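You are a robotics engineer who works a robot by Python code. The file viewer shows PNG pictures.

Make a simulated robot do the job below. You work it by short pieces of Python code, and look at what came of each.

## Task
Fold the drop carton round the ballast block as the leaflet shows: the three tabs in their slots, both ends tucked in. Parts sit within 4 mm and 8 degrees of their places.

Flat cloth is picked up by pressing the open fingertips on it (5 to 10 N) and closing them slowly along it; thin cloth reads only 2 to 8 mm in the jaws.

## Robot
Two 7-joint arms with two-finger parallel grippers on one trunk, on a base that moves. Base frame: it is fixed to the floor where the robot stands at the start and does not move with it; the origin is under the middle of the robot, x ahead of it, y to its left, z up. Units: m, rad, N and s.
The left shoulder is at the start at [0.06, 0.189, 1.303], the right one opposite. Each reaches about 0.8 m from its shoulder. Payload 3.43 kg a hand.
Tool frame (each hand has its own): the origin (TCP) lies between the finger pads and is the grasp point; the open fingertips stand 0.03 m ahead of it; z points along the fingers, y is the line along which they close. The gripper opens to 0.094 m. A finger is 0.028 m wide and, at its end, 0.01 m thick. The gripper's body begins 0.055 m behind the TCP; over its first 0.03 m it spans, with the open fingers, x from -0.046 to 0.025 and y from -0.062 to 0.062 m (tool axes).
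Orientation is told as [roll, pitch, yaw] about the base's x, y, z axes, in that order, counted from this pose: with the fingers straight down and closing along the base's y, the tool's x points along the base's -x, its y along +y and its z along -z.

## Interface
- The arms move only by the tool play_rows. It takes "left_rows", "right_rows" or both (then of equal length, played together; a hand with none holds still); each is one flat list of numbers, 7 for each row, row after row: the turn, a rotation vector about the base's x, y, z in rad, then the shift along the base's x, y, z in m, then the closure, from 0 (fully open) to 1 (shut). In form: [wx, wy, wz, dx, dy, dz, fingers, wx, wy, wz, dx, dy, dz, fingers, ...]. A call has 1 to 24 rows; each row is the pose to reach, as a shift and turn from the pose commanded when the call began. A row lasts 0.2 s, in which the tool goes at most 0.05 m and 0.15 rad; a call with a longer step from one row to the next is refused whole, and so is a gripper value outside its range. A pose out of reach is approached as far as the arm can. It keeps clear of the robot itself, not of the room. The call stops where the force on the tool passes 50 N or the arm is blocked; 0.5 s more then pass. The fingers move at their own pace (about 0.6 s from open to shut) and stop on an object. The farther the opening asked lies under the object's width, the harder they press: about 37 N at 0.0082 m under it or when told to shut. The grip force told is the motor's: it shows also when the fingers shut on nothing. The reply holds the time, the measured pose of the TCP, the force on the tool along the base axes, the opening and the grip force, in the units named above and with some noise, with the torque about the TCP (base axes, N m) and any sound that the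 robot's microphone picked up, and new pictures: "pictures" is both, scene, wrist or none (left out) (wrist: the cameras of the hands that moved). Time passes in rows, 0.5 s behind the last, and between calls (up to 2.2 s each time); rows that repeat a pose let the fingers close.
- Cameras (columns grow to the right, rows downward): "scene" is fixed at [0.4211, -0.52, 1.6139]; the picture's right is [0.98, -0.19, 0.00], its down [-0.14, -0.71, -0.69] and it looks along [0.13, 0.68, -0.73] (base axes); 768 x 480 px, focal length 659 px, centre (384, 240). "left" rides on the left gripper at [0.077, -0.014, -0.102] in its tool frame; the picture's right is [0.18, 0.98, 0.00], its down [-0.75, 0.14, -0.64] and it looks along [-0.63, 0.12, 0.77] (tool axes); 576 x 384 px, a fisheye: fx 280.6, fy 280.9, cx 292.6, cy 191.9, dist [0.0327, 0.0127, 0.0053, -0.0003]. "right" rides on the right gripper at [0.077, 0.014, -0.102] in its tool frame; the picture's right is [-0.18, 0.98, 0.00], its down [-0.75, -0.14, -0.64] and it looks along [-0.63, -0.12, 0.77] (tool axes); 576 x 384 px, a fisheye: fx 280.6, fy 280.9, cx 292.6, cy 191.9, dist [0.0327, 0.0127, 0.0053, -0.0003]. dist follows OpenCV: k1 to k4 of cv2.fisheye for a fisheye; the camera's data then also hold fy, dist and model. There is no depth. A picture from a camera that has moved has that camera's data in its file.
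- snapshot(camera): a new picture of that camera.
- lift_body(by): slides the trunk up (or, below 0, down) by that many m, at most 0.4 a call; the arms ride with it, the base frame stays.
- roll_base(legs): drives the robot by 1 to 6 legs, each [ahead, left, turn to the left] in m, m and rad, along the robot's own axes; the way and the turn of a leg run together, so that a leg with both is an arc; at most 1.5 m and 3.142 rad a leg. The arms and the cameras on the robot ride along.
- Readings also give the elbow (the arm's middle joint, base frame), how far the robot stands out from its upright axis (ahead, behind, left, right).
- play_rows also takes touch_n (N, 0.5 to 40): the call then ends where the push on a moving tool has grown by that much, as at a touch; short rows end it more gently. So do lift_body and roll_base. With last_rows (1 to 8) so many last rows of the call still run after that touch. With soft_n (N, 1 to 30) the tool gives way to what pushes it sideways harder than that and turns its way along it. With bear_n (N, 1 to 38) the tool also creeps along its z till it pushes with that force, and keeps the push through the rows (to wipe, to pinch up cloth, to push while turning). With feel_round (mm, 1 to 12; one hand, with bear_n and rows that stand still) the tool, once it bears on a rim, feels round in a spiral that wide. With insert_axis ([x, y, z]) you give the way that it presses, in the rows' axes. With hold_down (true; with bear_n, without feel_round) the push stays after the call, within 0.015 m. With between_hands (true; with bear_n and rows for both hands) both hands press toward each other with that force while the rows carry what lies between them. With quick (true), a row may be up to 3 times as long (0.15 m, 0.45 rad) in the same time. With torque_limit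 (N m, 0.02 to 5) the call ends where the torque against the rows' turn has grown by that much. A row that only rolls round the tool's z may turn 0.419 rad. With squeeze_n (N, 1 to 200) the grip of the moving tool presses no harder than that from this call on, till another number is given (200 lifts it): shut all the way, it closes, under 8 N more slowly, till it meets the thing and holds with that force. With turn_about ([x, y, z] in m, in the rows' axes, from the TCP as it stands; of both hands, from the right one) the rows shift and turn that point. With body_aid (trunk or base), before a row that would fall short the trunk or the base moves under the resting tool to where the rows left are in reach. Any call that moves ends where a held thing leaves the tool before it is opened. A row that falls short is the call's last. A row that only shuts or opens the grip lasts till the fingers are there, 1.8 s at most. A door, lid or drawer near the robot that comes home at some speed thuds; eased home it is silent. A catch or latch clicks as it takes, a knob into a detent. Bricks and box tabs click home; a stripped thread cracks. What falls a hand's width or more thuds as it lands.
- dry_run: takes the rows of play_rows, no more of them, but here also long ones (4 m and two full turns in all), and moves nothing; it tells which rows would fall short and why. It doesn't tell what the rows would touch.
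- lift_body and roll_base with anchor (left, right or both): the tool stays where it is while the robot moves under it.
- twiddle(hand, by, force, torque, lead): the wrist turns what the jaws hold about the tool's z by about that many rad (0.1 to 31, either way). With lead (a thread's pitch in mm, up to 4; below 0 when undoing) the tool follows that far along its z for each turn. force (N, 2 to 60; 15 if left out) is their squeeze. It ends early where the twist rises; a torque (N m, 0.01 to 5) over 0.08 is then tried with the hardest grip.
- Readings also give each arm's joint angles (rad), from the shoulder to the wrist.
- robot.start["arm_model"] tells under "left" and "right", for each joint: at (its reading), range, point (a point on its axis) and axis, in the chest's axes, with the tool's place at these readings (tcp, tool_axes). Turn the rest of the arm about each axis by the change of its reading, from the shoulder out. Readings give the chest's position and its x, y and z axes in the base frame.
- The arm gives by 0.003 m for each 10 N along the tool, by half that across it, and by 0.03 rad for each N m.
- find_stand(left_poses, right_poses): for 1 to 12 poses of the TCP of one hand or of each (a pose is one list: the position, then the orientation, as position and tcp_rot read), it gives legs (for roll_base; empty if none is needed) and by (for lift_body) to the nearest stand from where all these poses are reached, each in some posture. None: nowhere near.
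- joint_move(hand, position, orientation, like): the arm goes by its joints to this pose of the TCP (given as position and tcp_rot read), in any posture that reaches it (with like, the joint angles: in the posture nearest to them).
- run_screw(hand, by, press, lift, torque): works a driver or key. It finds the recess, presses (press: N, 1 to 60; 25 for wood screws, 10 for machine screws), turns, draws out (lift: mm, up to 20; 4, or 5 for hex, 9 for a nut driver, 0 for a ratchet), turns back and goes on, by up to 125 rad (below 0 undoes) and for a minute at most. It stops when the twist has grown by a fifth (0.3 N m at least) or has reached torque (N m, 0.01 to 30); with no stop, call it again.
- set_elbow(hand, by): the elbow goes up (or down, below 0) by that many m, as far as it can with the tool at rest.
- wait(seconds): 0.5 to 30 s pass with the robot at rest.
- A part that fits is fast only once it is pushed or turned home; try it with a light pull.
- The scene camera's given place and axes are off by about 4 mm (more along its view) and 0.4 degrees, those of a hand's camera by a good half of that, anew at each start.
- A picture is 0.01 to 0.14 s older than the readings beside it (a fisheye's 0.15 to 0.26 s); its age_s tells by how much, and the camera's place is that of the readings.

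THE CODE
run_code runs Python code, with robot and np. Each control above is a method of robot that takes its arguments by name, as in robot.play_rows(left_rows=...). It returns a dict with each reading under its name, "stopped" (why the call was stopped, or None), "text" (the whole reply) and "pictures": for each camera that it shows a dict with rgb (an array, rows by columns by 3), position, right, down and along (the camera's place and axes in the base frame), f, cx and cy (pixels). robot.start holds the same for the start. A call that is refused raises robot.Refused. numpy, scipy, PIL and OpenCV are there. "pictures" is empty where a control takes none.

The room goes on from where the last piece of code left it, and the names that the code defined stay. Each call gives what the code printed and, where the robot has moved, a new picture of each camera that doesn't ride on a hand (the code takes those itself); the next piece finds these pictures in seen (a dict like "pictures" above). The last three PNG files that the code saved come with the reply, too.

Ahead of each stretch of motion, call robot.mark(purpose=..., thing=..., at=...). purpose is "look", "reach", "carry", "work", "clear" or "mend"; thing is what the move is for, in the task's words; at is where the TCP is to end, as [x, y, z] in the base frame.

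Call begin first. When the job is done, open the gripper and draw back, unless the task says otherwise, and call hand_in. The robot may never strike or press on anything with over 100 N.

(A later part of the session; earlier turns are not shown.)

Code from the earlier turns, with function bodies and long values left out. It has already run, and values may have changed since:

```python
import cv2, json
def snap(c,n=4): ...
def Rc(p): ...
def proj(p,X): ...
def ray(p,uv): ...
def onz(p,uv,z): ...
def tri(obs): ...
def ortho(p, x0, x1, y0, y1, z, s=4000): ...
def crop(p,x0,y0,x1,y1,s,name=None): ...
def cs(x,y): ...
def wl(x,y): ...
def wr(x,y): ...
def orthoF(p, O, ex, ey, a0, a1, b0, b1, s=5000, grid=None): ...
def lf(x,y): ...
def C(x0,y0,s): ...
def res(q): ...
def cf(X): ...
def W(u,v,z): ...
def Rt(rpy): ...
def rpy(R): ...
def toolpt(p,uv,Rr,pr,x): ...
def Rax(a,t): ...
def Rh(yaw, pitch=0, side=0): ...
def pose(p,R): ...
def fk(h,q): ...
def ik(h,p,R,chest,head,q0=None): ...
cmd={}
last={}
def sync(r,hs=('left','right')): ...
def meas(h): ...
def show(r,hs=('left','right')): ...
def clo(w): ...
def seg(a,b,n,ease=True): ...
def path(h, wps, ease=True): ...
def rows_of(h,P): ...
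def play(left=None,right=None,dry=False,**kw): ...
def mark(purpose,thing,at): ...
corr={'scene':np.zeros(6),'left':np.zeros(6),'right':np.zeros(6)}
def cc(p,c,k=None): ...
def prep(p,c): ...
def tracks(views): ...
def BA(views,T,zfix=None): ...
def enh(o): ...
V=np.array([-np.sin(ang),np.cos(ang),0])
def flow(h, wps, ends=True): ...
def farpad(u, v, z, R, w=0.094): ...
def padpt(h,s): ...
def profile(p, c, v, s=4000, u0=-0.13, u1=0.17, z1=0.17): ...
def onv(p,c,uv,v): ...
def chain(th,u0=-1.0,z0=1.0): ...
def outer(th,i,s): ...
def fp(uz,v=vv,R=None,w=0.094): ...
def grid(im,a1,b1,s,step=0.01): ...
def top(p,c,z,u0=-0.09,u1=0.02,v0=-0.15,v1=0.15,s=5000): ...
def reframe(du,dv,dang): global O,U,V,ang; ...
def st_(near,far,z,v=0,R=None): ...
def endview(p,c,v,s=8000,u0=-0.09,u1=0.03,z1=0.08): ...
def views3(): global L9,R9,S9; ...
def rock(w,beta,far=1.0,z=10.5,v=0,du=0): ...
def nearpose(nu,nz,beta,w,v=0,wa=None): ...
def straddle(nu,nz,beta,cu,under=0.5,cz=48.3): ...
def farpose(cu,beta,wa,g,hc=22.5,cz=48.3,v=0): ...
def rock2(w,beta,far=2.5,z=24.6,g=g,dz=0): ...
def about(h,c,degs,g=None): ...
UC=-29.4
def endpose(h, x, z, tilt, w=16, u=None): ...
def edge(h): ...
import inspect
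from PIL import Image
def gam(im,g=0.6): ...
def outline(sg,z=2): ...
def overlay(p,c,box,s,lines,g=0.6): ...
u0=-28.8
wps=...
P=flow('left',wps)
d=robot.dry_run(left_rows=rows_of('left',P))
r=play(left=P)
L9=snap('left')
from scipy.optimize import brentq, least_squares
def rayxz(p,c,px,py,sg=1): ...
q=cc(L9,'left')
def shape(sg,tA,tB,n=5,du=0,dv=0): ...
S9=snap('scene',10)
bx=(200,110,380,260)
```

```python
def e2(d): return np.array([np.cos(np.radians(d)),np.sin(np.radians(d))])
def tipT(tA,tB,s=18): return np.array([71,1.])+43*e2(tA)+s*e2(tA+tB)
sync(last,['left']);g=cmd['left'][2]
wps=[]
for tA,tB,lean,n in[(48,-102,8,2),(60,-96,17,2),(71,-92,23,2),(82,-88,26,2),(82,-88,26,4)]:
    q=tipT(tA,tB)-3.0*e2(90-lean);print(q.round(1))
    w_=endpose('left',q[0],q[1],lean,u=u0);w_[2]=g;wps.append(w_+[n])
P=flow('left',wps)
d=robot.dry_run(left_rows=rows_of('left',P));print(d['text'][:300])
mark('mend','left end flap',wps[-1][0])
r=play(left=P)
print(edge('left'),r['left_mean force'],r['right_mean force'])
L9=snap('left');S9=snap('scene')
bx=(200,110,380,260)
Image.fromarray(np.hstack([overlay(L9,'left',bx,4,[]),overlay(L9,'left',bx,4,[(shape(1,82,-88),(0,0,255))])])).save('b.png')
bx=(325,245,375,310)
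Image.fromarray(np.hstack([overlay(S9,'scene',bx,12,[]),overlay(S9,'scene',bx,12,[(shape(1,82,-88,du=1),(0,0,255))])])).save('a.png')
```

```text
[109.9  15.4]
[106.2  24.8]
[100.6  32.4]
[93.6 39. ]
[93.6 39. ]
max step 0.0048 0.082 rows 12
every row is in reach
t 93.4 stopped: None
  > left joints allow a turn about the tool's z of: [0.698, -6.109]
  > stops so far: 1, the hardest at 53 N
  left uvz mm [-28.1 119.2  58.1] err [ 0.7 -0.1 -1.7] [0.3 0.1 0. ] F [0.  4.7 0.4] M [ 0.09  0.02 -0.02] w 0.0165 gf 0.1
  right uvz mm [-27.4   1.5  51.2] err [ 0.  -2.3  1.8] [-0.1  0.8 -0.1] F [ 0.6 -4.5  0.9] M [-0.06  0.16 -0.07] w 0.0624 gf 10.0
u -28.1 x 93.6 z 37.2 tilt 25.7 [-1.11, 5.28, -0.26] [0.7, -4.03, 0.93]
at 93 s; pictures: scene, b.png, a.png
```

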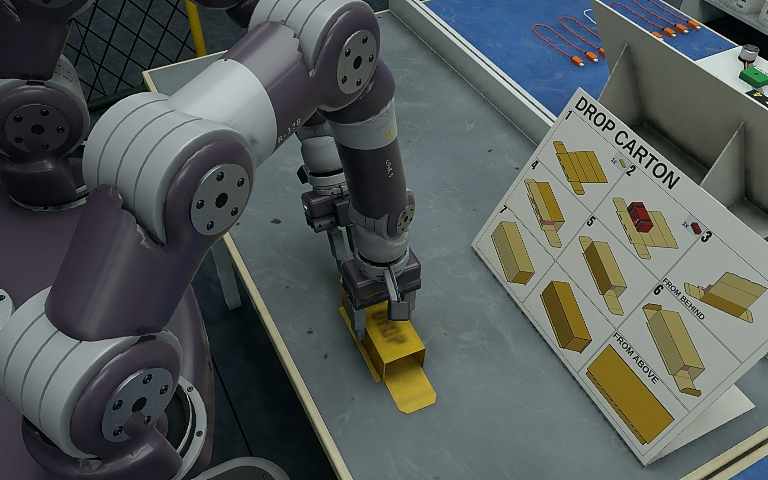

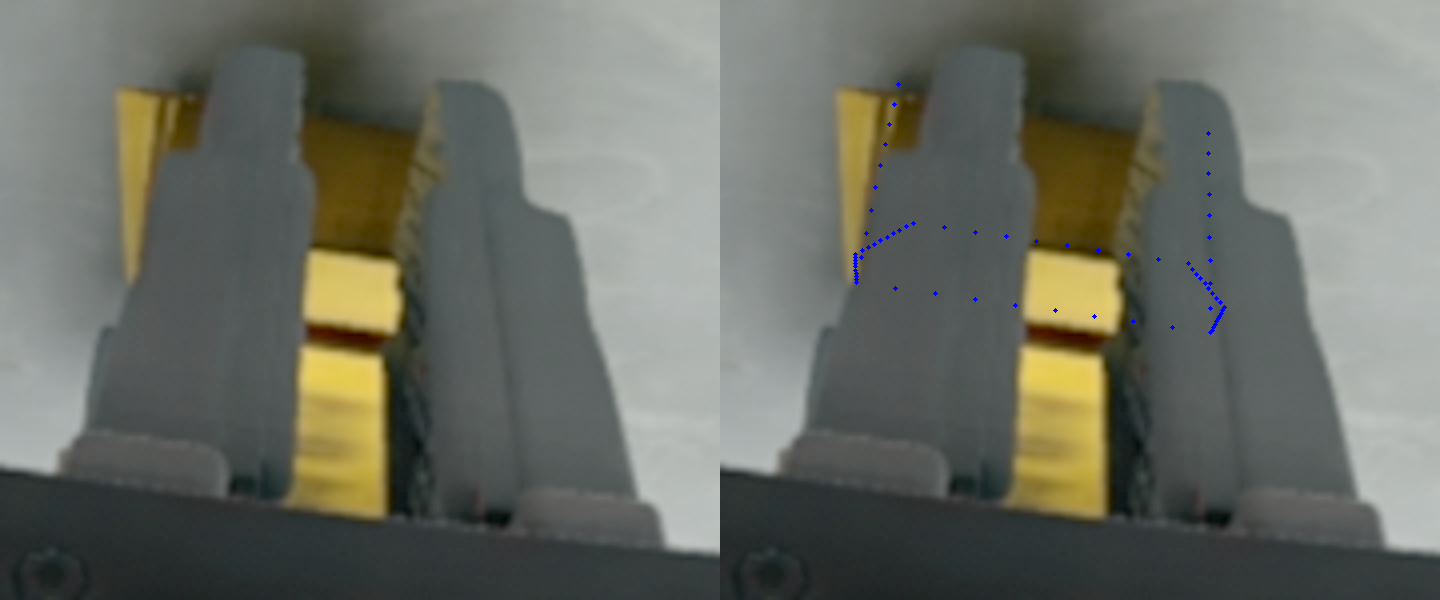

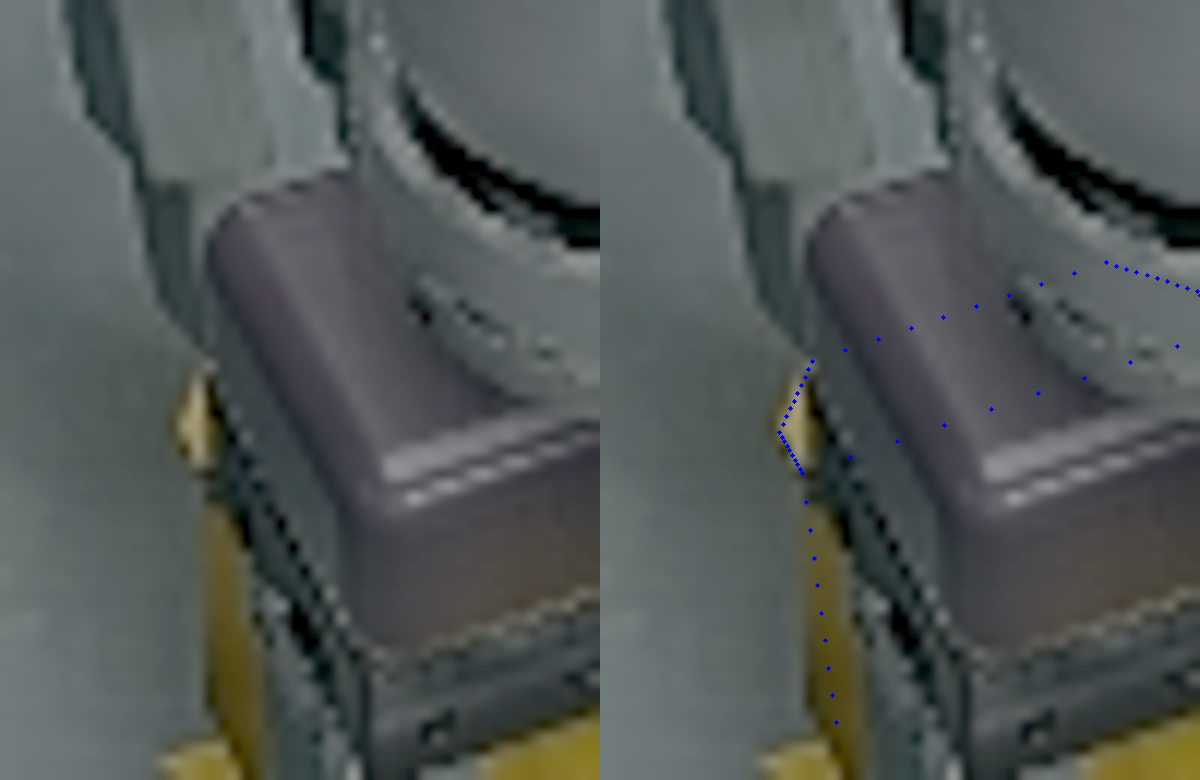

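```python
print('cmd edge',(cf(cmd['left'][0]+cmd['left'][1]@np.array([-0.014,0,0.030]))*1000).round(1))
wps=[]
for x,z,lean,n in[(94.0,44.5,29,2),(89.5,49.5,31,2),(83,53.2,31,2),(77.5,55,31,2),(77.5,55,31,3)]:
    w_=endpose('left',x,z,lean,u=u0);w_[2]=g;wps.append(w_+[n])
P=flow('left',wps)
d=robot.dry_run(left_rows=rows_of('left',P));print(d['text'][:300])
mark('mend','left tongue',wps[-1][0])
r=play(left=P)
print(edge('left'),r['left_mean force'],r['right_mean force'])
L9=snap('left');S9=snap('scene')
bx=(200,110,380,260)
Image.fromarray(np.hstack([overlay(L9,'left',bx,4,[]),overlay(L9,'left',bx,4,[(shape(1,83,5),(0,0,255))])])).save('b.png')
bx=(325,245,375,310)
Image.fromarray(np.hstack([overlay(S9,'scene',bx,12,[]),overlay(S9,'scene',bx,12,[(shape(1,83,5,du=1),(0,0,255))])])).save('a.png')
```

```text
cmd edge [-28.8  93.6  39. ]
max step 0.0038 0.029 rows 11
every row is in reach
t 95.7 stopped: None
  > left joints allow a turn about the tool's z of: [0.698, -6.109]
  > stops so far: 1, the hardest at 53 N
  left uvz mm [-30.  105.7  71.4] err [-1.2  0.7 -2.1] [ 0.4 -0.3  0.1] F [-0.9  1.  -0.3] M [0.01 0.02 0.02] w 0.0165 gf 0.1
  right uvz mm [-27.1   2.1  51.3] err [ 0.2 -1.8  1.9] [-0.2  0.8  0.1] F [-0.4 -1.8  0.5] M [-0.18  0.16  0.  ] w 0.0622 gf 10.3
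u -29.9 x 78.3 z 52.7 tilt 30.6 [0.01, 0.22, 0.29] [-0.47, -1.34, 0.88]
at 96 s; pictures: scene, b.png, a.png
```

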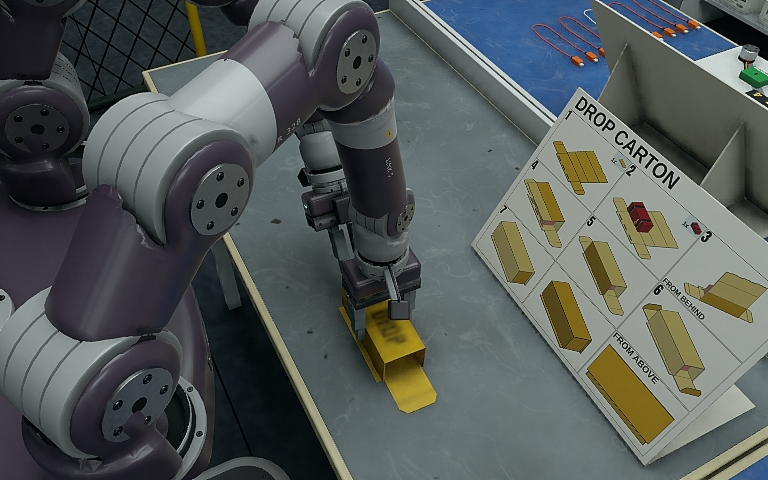

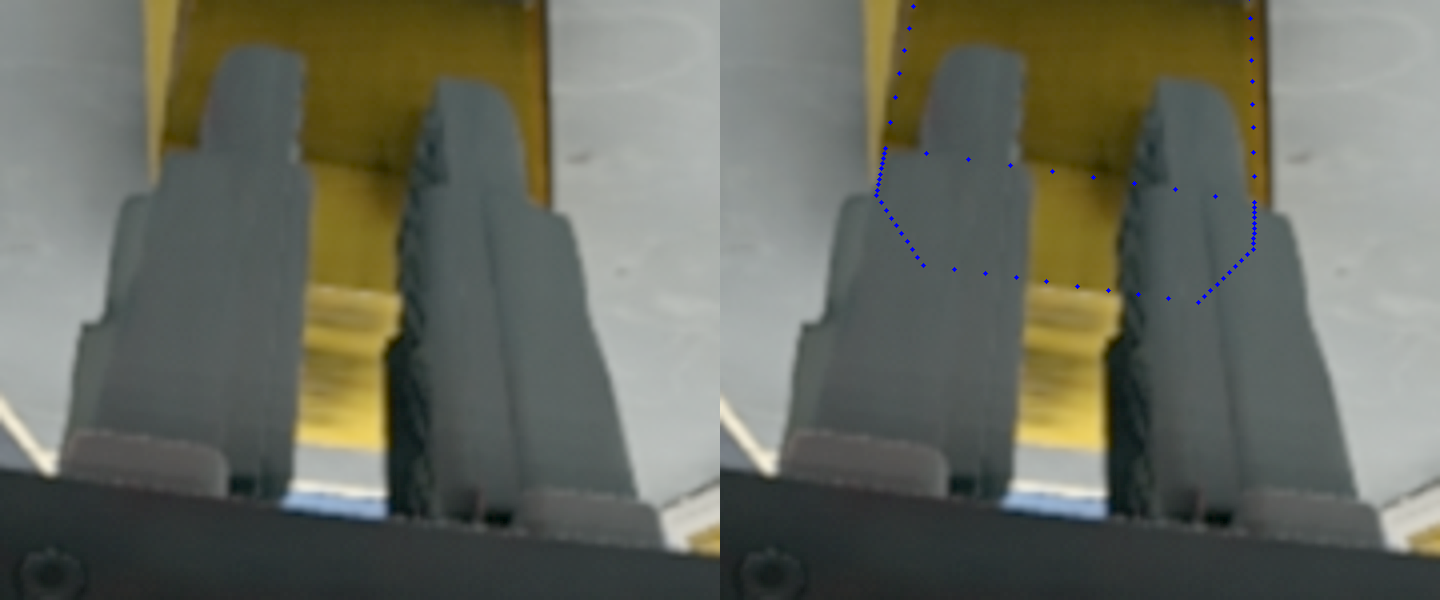

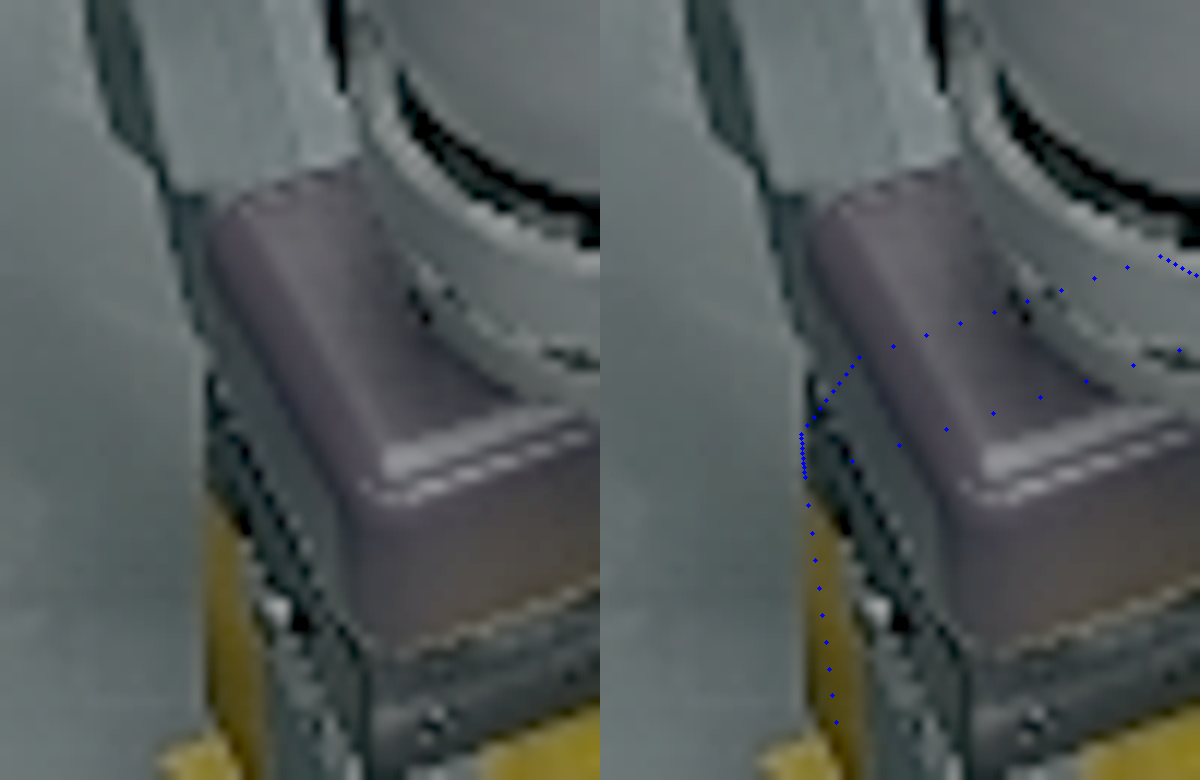

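```python
L9=snap('left',12)
gam(crop(L9,205,50,365,180,9),0.7).save('b.png')
Image.fromarray(endview(L9,'left',0.0755,s=12000,u0=-0.08,u1=0.02,z1=0.065)).save('a.png')
```

```text
at 96 s; pictures: b.png, a.png
```

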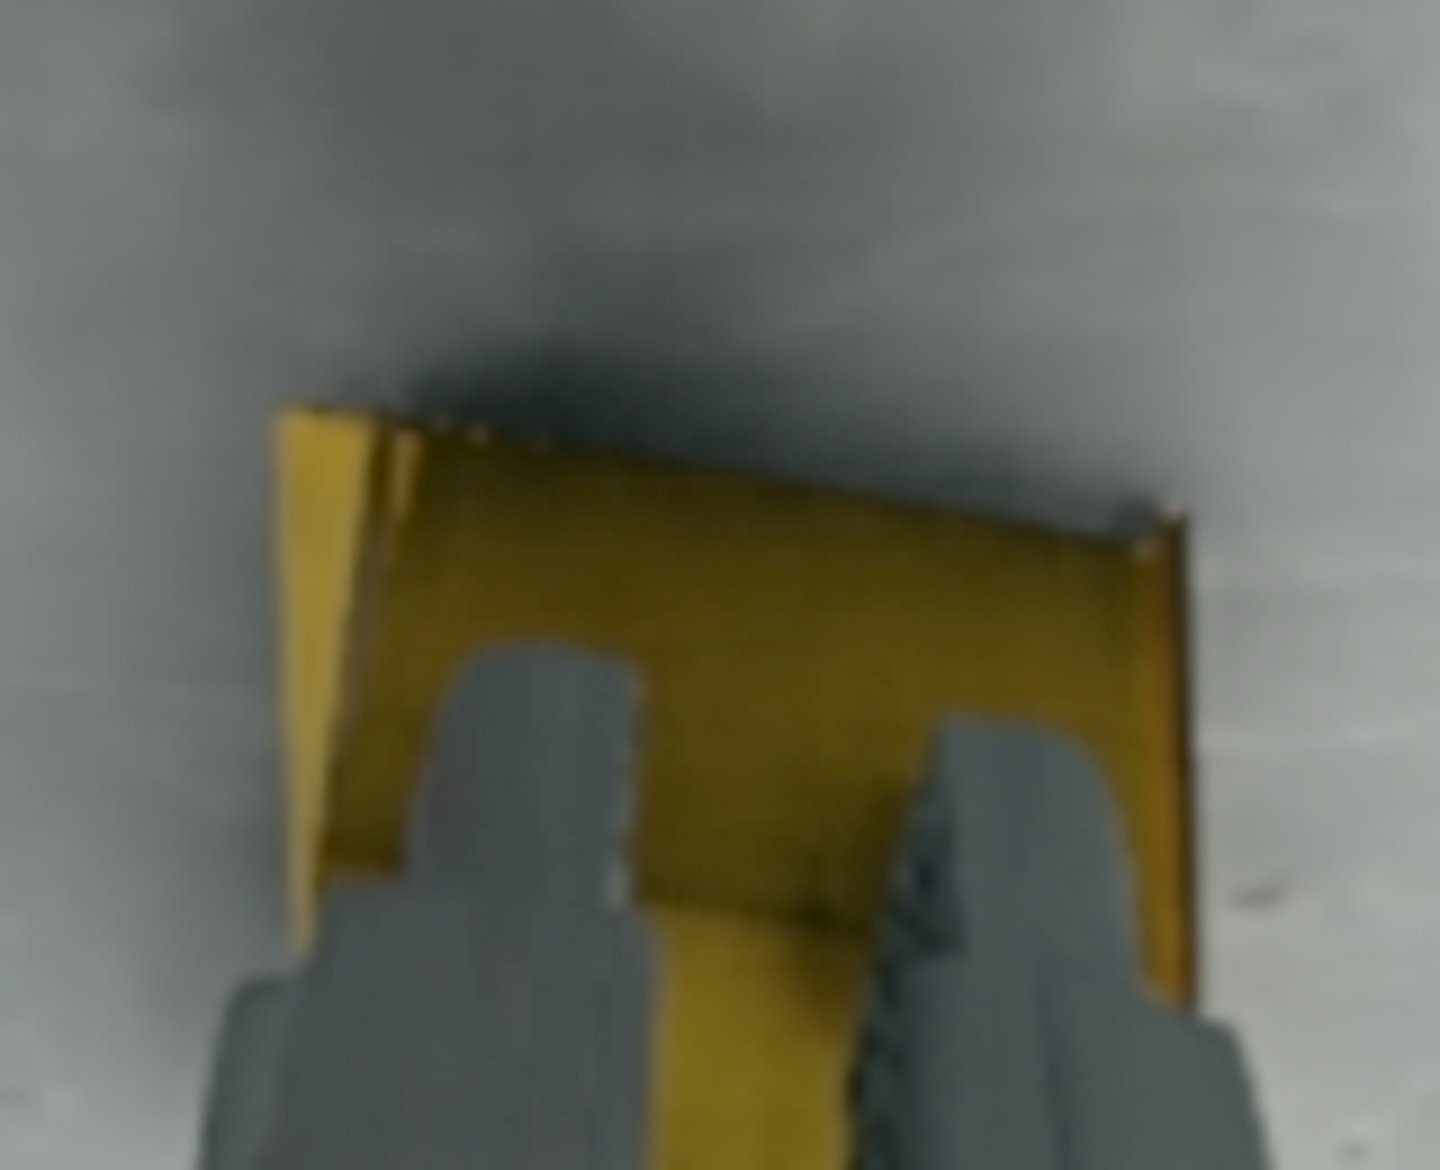

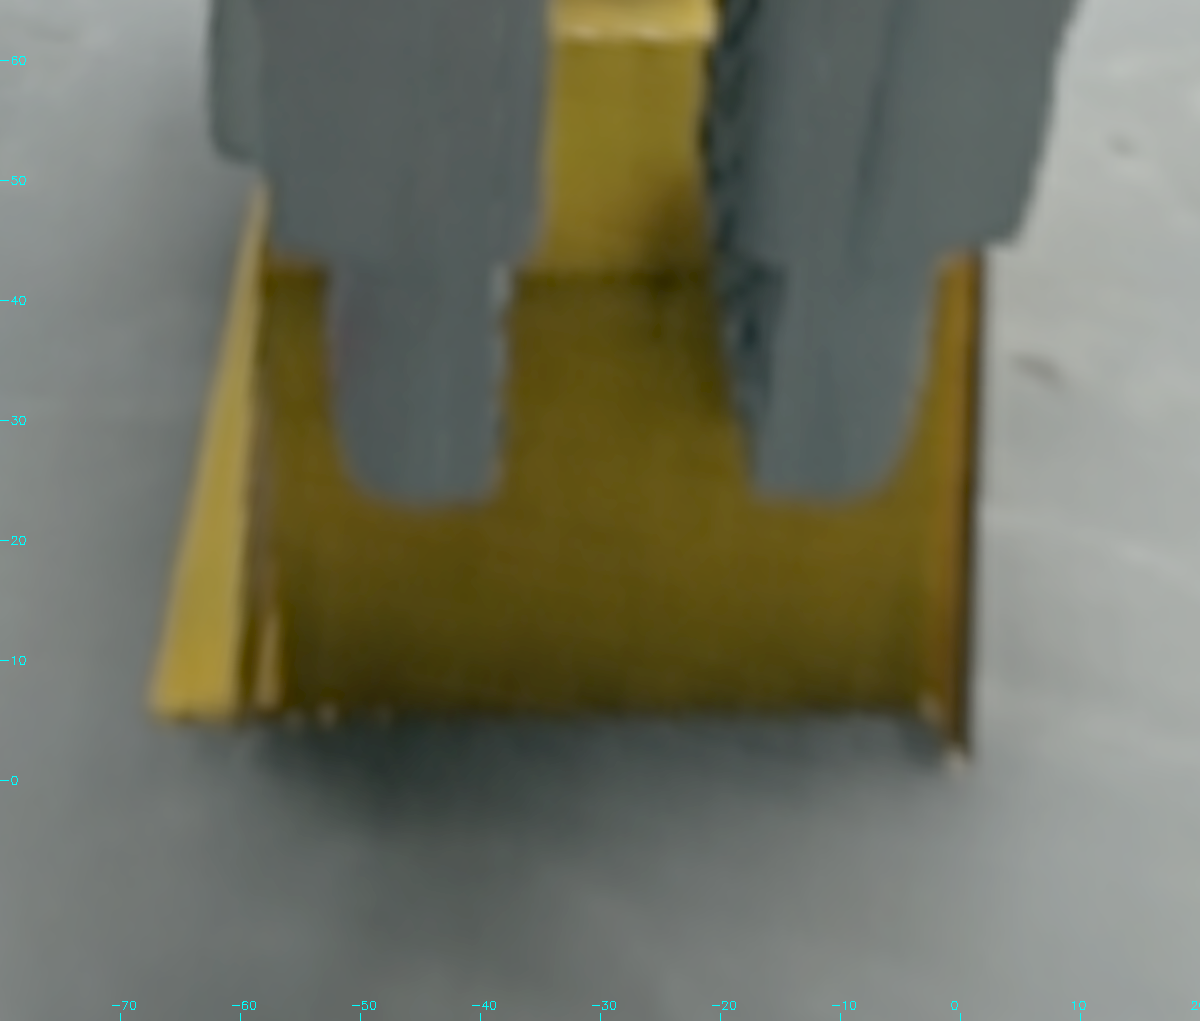

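```python
sync(last,['left']);u0=-30.0
wps=[endpose('left',80.5,52.3,33,w=50,u=u0)+[2],endpose('left',83.5,50,40,w=68,u=u0)+[3]]
P=flow('left',wps)
mark('mend','left tongue',wps[-1][0])
r=play(left=P)
print(edge('left'))
L9=snap('left',8)
gam(crop(L9,190,50,400,250,6),0.7).save('b.png')
```

```text
max step 0.003 0.049 rows 5
t 97.4 stopped: None
  > left joints allow a turn about the tool's z of: [0.524, -6.109]
  > stops so far: 1, the hardest at 53 N
  left uvz mm [-29.6 110.6  64.7] err [ 0.4 -2.9  0.7] [-0.3  0.  -0.1] F [-0.4  0.6 -0.5] M [-0.01  0.    0.02] w 0.0676 gf 0.2
  right uvz mm [-26.6   2.6  51.1] err [ 0.8 -1.2  1.7] [-0.2  0.7  0.1] F [ 0.3 -0.8  0.7] M [-0.08  0.12  0.05] w 0.0622 gf 9.5
u -29.6 x 80.5 z 50.9 tilt 40.3
at 97 s; pictures: scene, b.png
```

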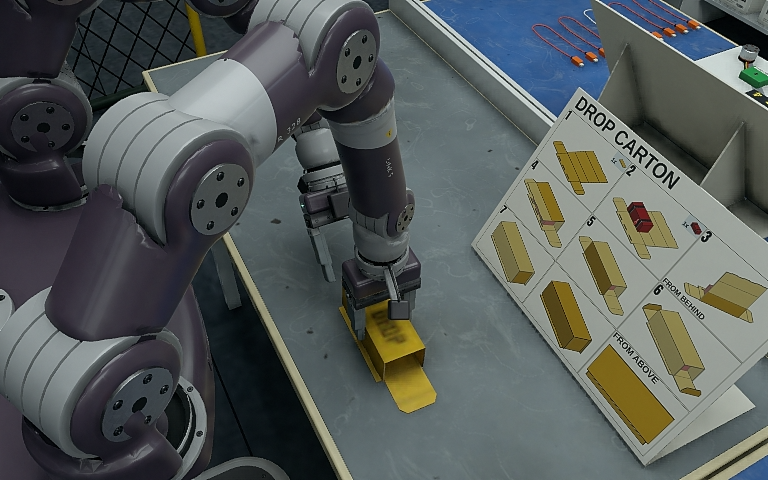

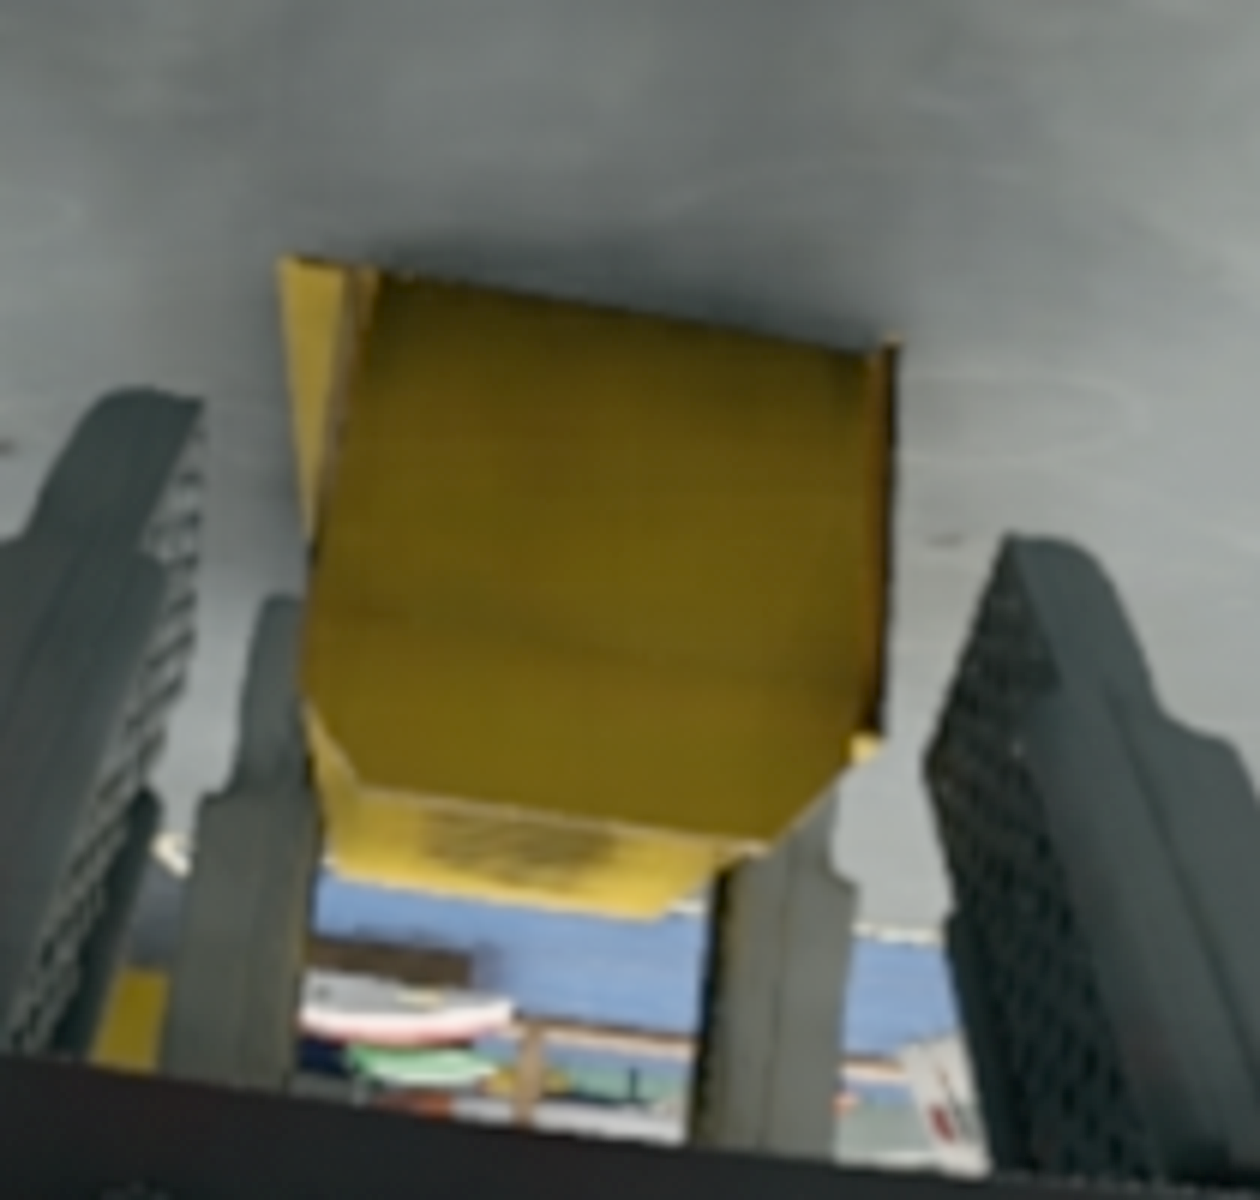

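```python
def flap_pt(sg,tA,tB,u,s,off=0,du=0,dv=0,dz=0):
    # point on the flap/tongue, off: toward the outer face
    q=np.array([71,1.])+min(s,43)*e2(tA)+max(s-43,0)*e2(tA+tB)+off*e2((tA+tB if s>43 else tA)-90)
    return np.array([UC+u+du,sg*q[0]+dv,q[1]+dz])
def fitflap(p,c,sg,obs,x0,box,s,pri=(3,1.0,0.7)):
    q=cc(p,c)
    def res(x):
        out=[]
        for (u,sv,off),(X,Y) in obs:
            a=flap_pt(sg,x[0],x[1],u,sv,off,*x[2:])
            out+=list((np.ravel(proj(q,W(*(a/1000))))-[box[0]+X/s-0.5,box[1]+Y/s-0.5])/0.6)
        return np.r_[out,x[2:]/np.array(pri)]
    f=least_squares(res,np.r_[x0,0,0,0]);cov=np.linalg.inv(f.jac.T@f.jac)
    print('tA,tB,du,dv,dz',f.x.round(1),'+-',np.sqrt(np.diag(cov)).round(1),'res',f.fun.round(1))
    return f.x
obs=[((-20,61,1),(358,786)),((20,61,1),(767,840)),((-28.25,51,1),(303,695)),((-28.25,43,1),(311,603)),((28.25,43,1),(866,680)),((-28.25,1,1),(380,274)),((28.25,1,1),(868,357))]
x=fitflap(L9,'left',1,obs,[75,0],(190,50),6)
bx=(190,50,400,250)
p,R=meas('left');w=last['left_width']
fing=[tuple(cf(p+R@np.array([xx,s*w/2,z]))*1000) for s in(1,-1) for xx,z in[(-0.014,0.03),(-0.007,0.03),(0,0.03),(0.007,0.03),(0.014,0.03),(-0.014,0.025),(-0.014,0.02),(-0.014,0.01),(0.014,0.02)]]
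Image.fromarray(overlay(L9,'left',bx,6,[(shape(1,x[0],x[1],du=x[2],dv=x[3]),(0,0,255)),(fing,(0,255,0))],0.7)).save('b.png')
print(tipT(x[0],x[1],0),tipT(x[0],x[1],8),tipT(x[0],x[1]))
```

```text
tA,tB,du,dv,dz [80.4  9.5  2.5 -1.7  0.2] +- [1.  4.  0.1 0.6 0.3] res [ 2.2  1.3  0.2  2.1 -1.4 -4.2 -0.  -0.4 -1.   1.6 -1.  -0.6  0.9 -0.2
  0.8 -1.7  0.3]
[78.1682466  43.39830469] [78.17868817 51.39829788] [78.19174015 61.39828936]
at 97 s; pictures: b.png
```

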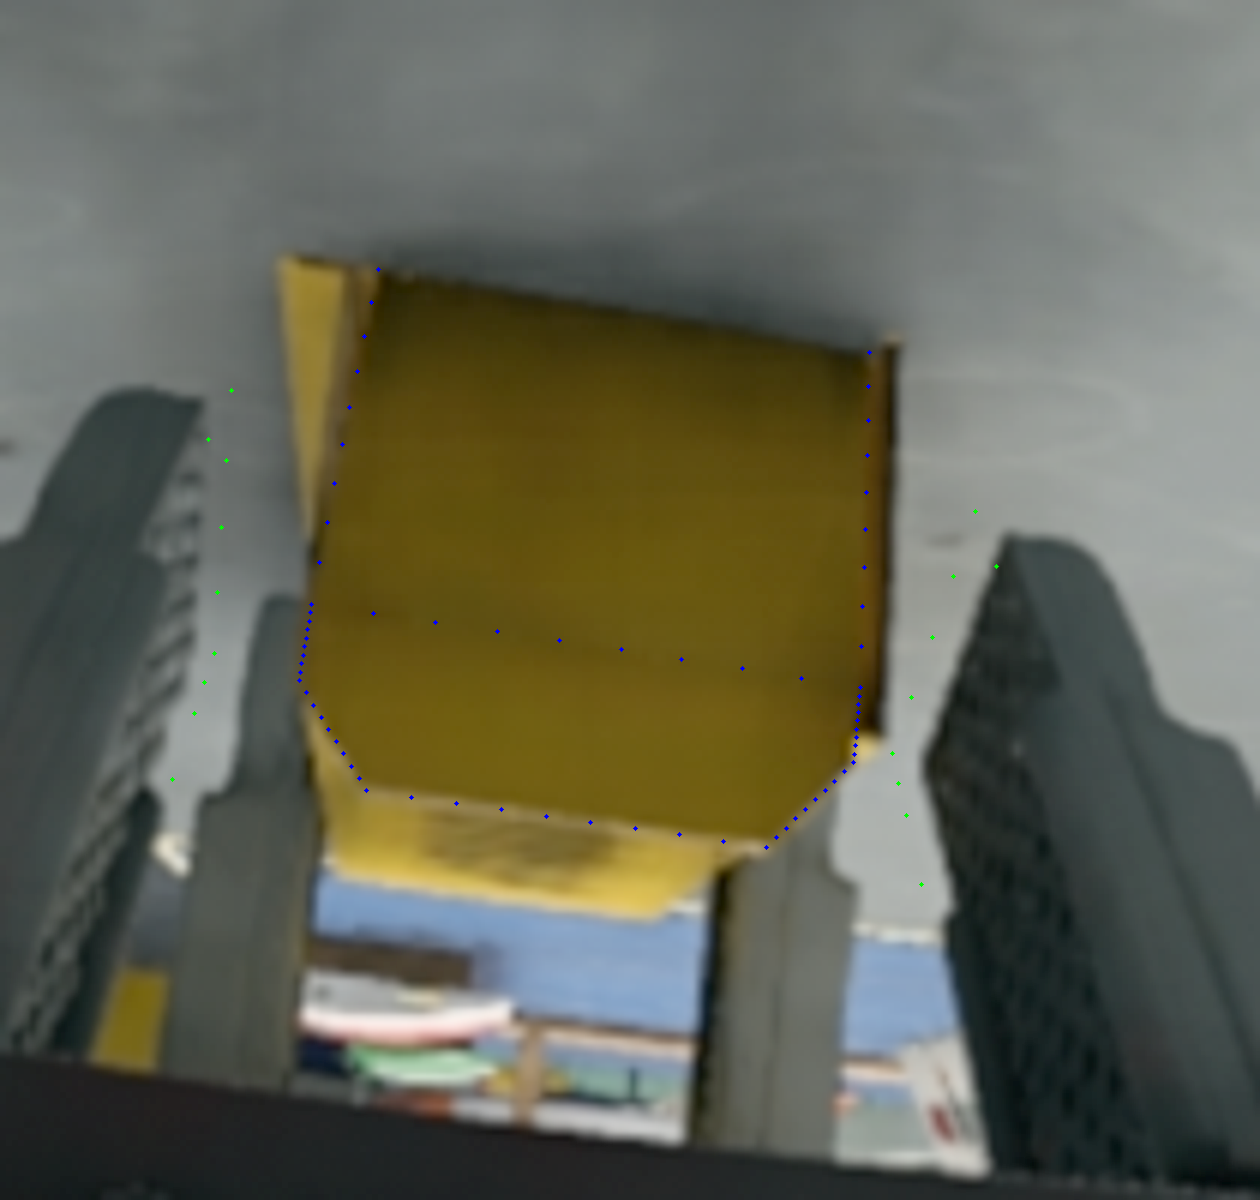

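```python
r=robot.snapshot(camera='left');print(r['text'][:900]);print({k:v for k,v in r['pictures']['left'].items() if k!='rgb'})
print(corr['left'])
p,R=meas('left');print(R.T@(np.array(L9['position'])-p))
L9=snap('left',8);S9=snap('scene',8)
bx=(190,50,400,250)
def ov_raw(p,box,s,lines):
    x0,y0,x1,y1=box
    im=np.array(gam(crop(p,x0,y0,x1,y1,s),0.7)).copy()
    for pts,col in lines:
        for a in pts:
            x,y=np.ravel(proj(p,W(*(np.array(a)/1000))))
            cv2.circle(im,(int(round((x+0.5-x0)*s)),int(round((y+0.5-y0)*s))),2,col,-1)
    return im
Image.fromarray(ov_raw(L9,bx,6,[(shape(1,80,9),(0,0,255)),(fing,(0,255,0))])).save('b.png')
bx=(325,245,375,310)
Image.fromarray(np.hstack([overlay(S9,'scene',bx,10,[]),overlay(S9,'scene',bx,10,[(shape(1,80,9,du=1),(0,0,255))]),overlay(S9,'scene',bx,10,[(shape(1,70,0,du=1),(255,0,0))])])).save('a.png')
```

```text
taken
{'position': array([0.4518, 0.2572, 0.9136]), 'right': array([ 0.9236,  0.3645, -0.119 ]), 'down': array([ 0.1741, -0.1221,  0.9771]), 'along': array([ 0.3416, -0.9232, -0.1762]), 'f': 280.6, 'cx': 292.6, 'cy': 191.9, 'fy': 280.9, 'dist': array([ 0.0327,  0.0127,  0.0053, -0.0003]), 'model': 'fisheye', 'age_s': 0.166}
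[ 1.01252535e-03 -8.16129657e-05 -1.70158221e-03 -1.28242512e-03
 -3.98853932e-03 -3.81814151e-03]
[ 0.07720315 -0.01323041 -0.10345743]
at 97 s; pictures: b.png, a.png
```

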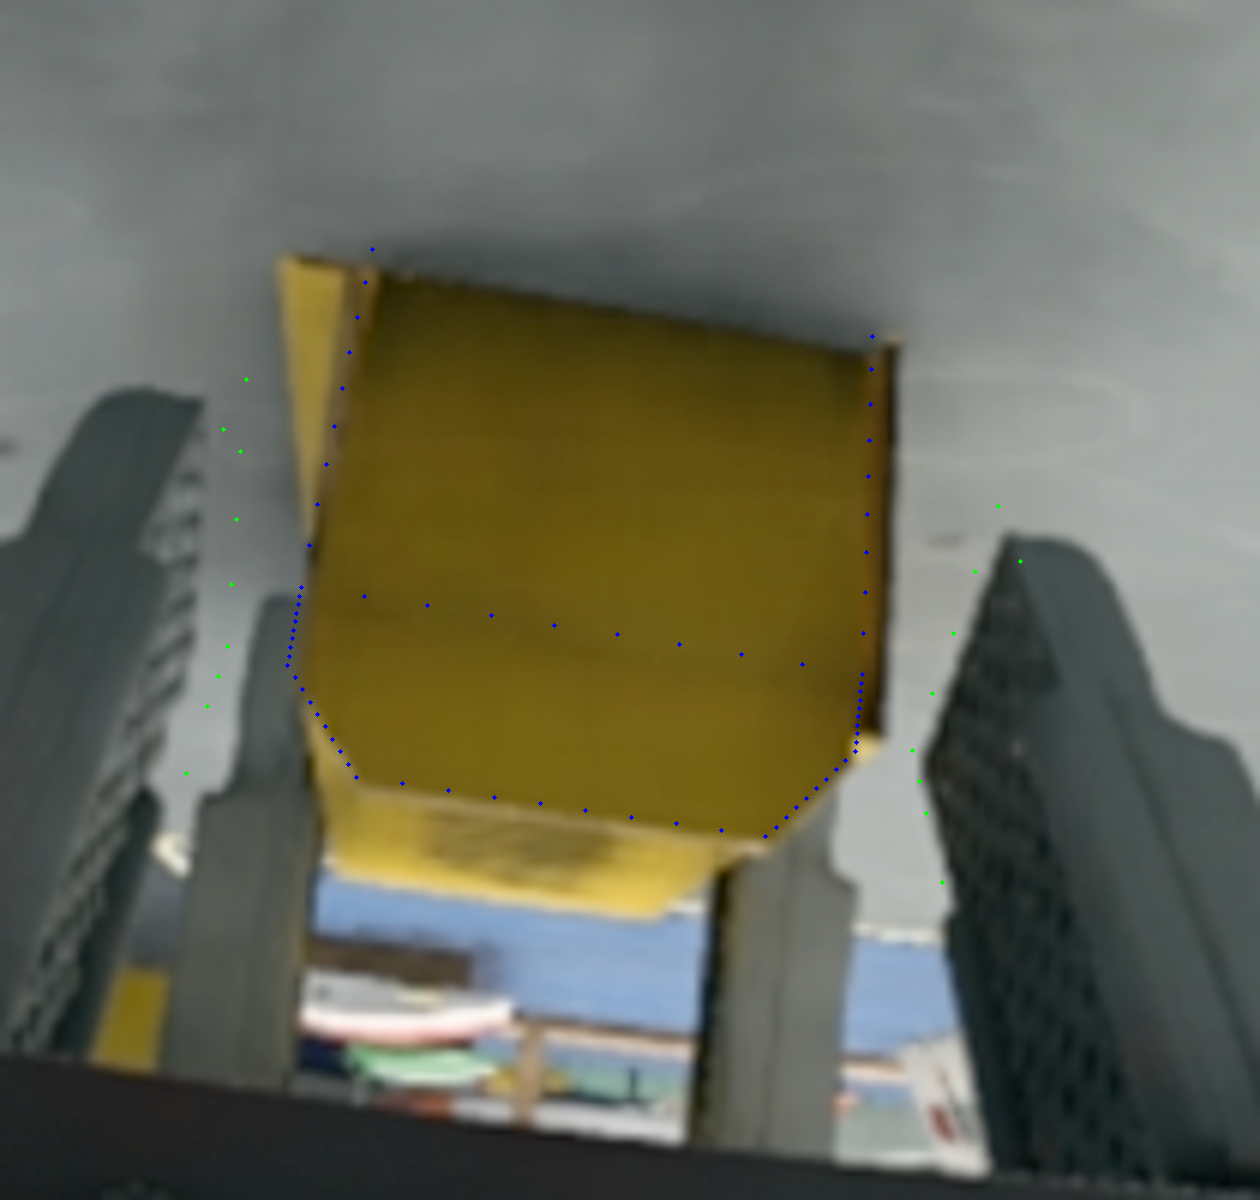

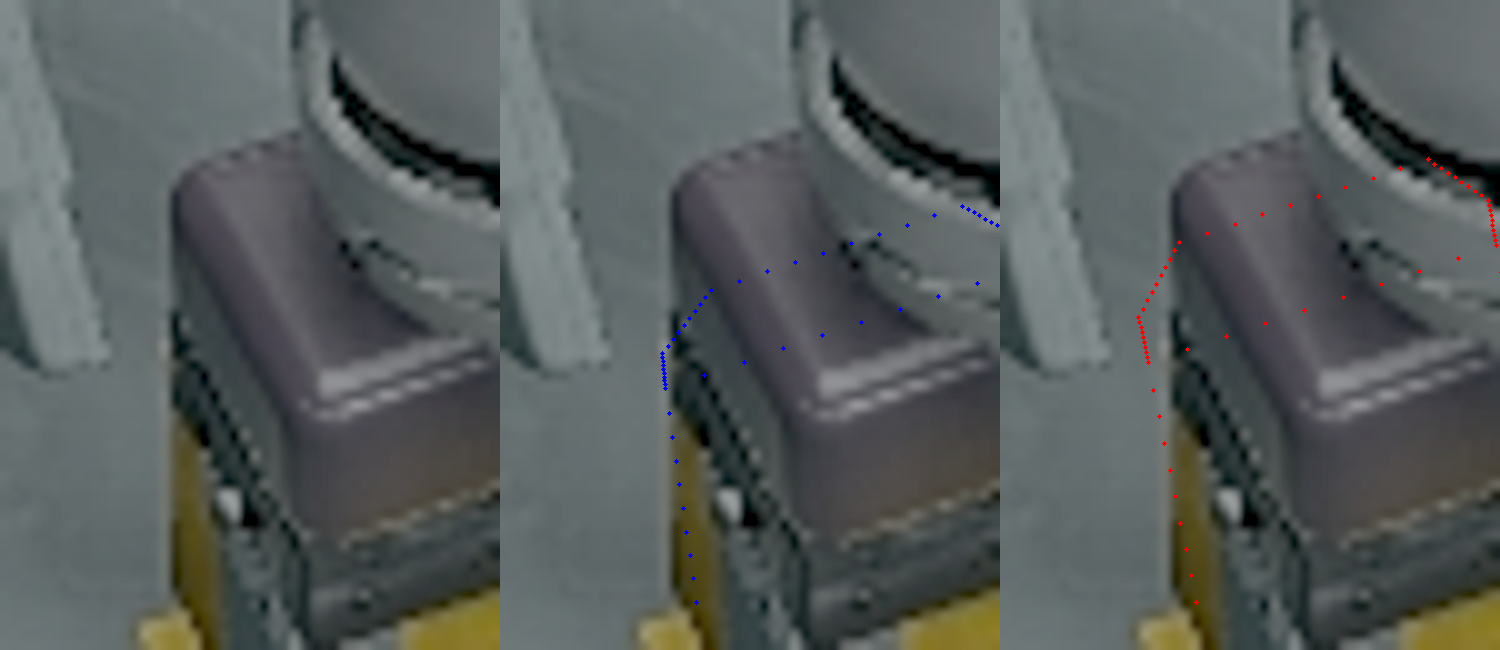

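```python
def facepose(h,x,z,lean,w,u=None,yaw=0):
    s=1 if h=='left' else -1
    R=Rh(yaw,0,s*lean);u=UC if u is None else u
    return [W(u/1000,s*x/1000,z/1000)-R@np.array([0,0,0.030]),R,clo(w/1000)]
def tipc(h):
    p,R=meas(h);q=cf(p+R@np.array([0,0,0.030]))*1000;s=1 if h=='left' else -1
    return 'tips u %.1f x %.1f z %.1f lean %.1f'%(q[0],s*q[1],q[2],np.degrees(np.arcsin(-s*R[:,2]@V)))
sync(last)
print(edge('right'))
PL=flow('left',[facepose('left',104,62,33,34,-29,-75)+[5],facepose('left',92,77,13,26,-28.5,-28)+[7],facepose('left',76.5,68,0,26,-28.5,0)+[6]])
p0,R0_,_=cmd['right']
PR=flow('right',[[p0,R0_,clo(0.080),3],endpose('right',45,21,0,80,-27.5)+[5],endpose('right',100,17,-0.5,60,-28.5)+[4],endpose('right',137,7,-1,16,-28.7)+[6]])
play(left=PL,right=PR,dry=True)
```

```text
u -26.7 x -16.5 z 21.1 tilt -0.2
max step 0.0063 0.146 rows 18
max step 0.0163 0.003 rows 18
every row is in reach
at 97 s; pictures: scene
```

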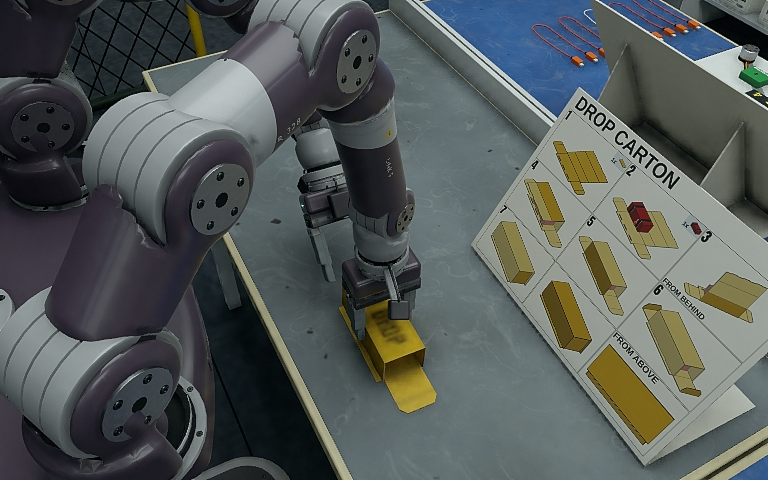

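```python
mark('reach','left tongue',PL[-1][0])
r=play(left=PL,right=PR,squeeze_n=200)
print(tipc('left'),'|',edge('right'))
L9=snap('left',6);R9=snap('right',6);S9=snap('scene',6)
bx=(170,60,410,260)
Image.fromarray(overlay(L9,'left',bx,5,[(shape(1,81,8,du=1,dv=-1),(0,0,255))],0.7)).save('b.png')
bx=(190,100,390,260)
Image.fromarray(overlay(R9,'right',bx,5,[(outline(-1),(255,0,0))],0.7)).save('a.png')
```

```text
t 102.0 stopped: None
  > left joints allow a turn about the tool's z of: [3.316, -2.618]
  > right joints allow a turn about the tool's z of: [4.363, -4.189]
  > stops so far: 1, the hardest at 53 N
  left uvz mm [-28.6  78.1  97. ] err [-0.1  1.6 -1. ] [ 0.   0.4 -0.2] F [-0.7 -0.2 -0.6] M [ 0.03 -0.01  0.  ] w 0.0254 gf 0.0
  right uvz mm [ -28.8 -151.    38.2] err [-0.1 -0.5  1. ] [ 0.3 -0.2  0. ] F [-0.4  0.1 -0.7] M [ 0.04  0.   -0.04] w 0.0155 gf 0.0
tips u -28.8 x 78.1 z 67.0 lean -0.0 | u -28.7 x 137.3 z 8.0 tilt -0.7
at 102 s; pictures: scene, b.png, a.png
```

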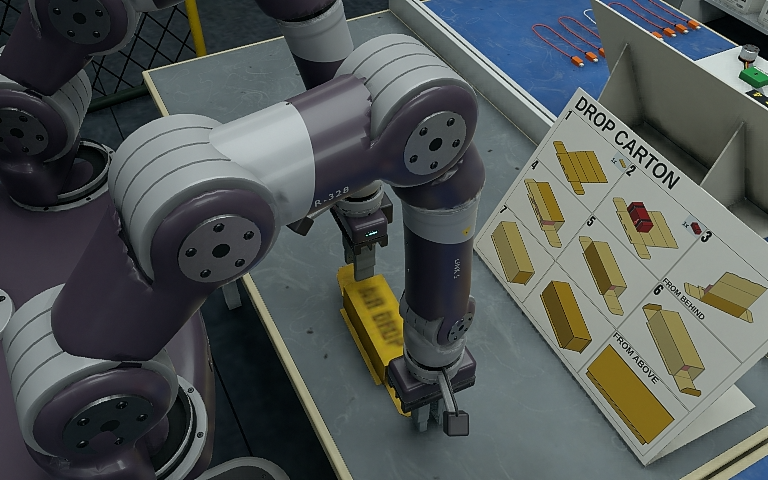

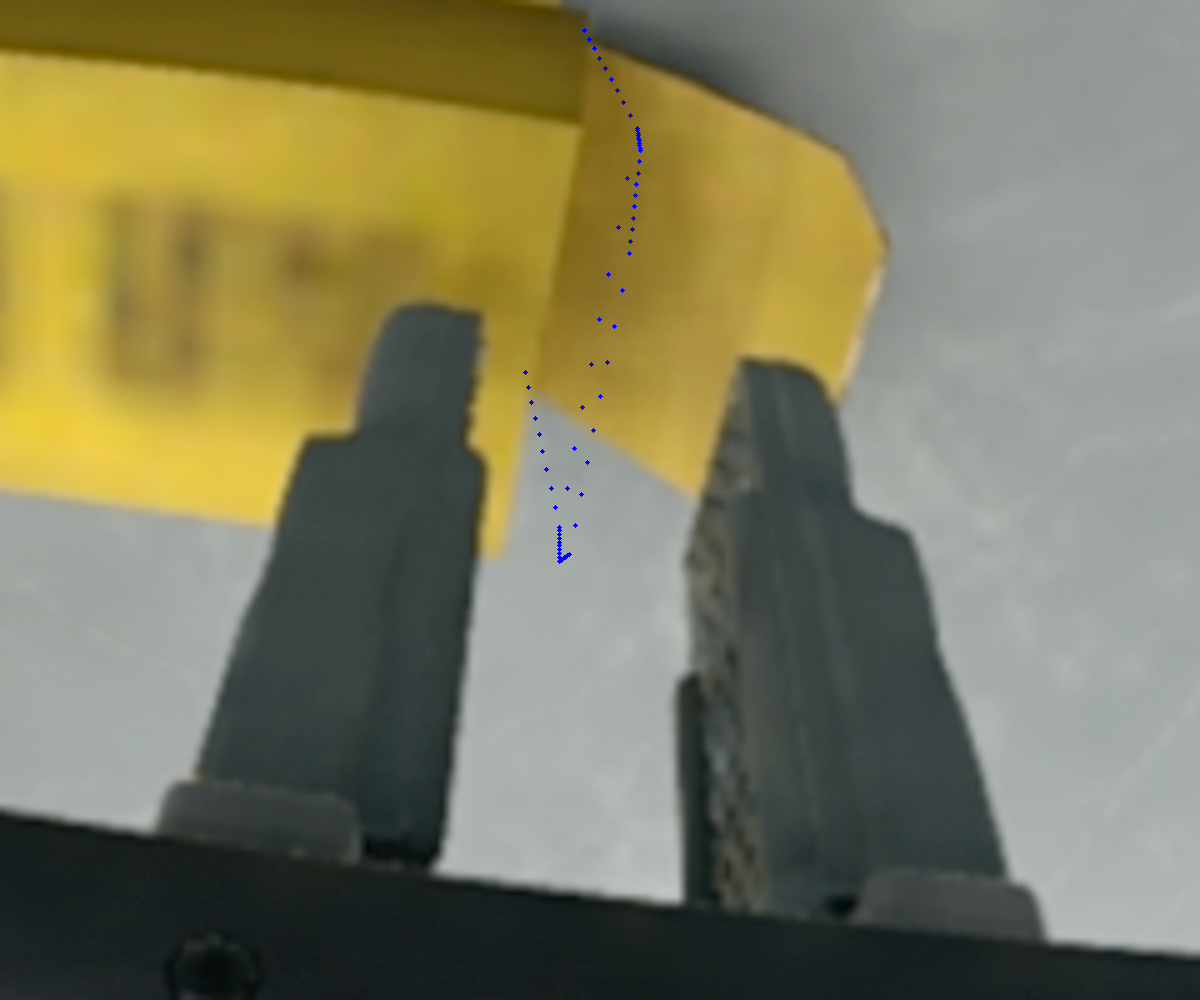

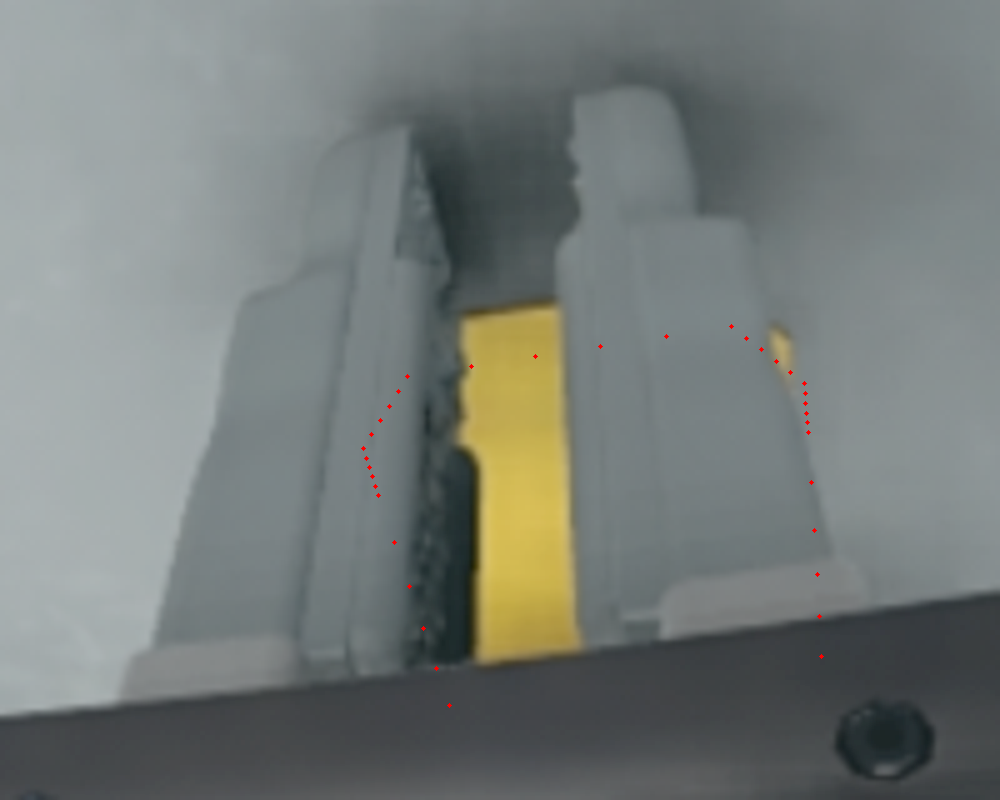

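```python
Image.fromarray(L9['rgb']).resize((1728,1152),Image.BICUBIC).save('b.png')
Image.fromarray(np.vstack([top(S9,'scene',0.047,-0.09,0.02,-0.15,0.15,5000),top(L9,'left',0.047,-0.09,0.02,-0.15,0.15,5000)])).save('a.png')
gam(crop(S9,320,240,440,440,6),0.7).save('c.png')
```

```text
at 102 s; pictures: b.png, a.png, c.png
```

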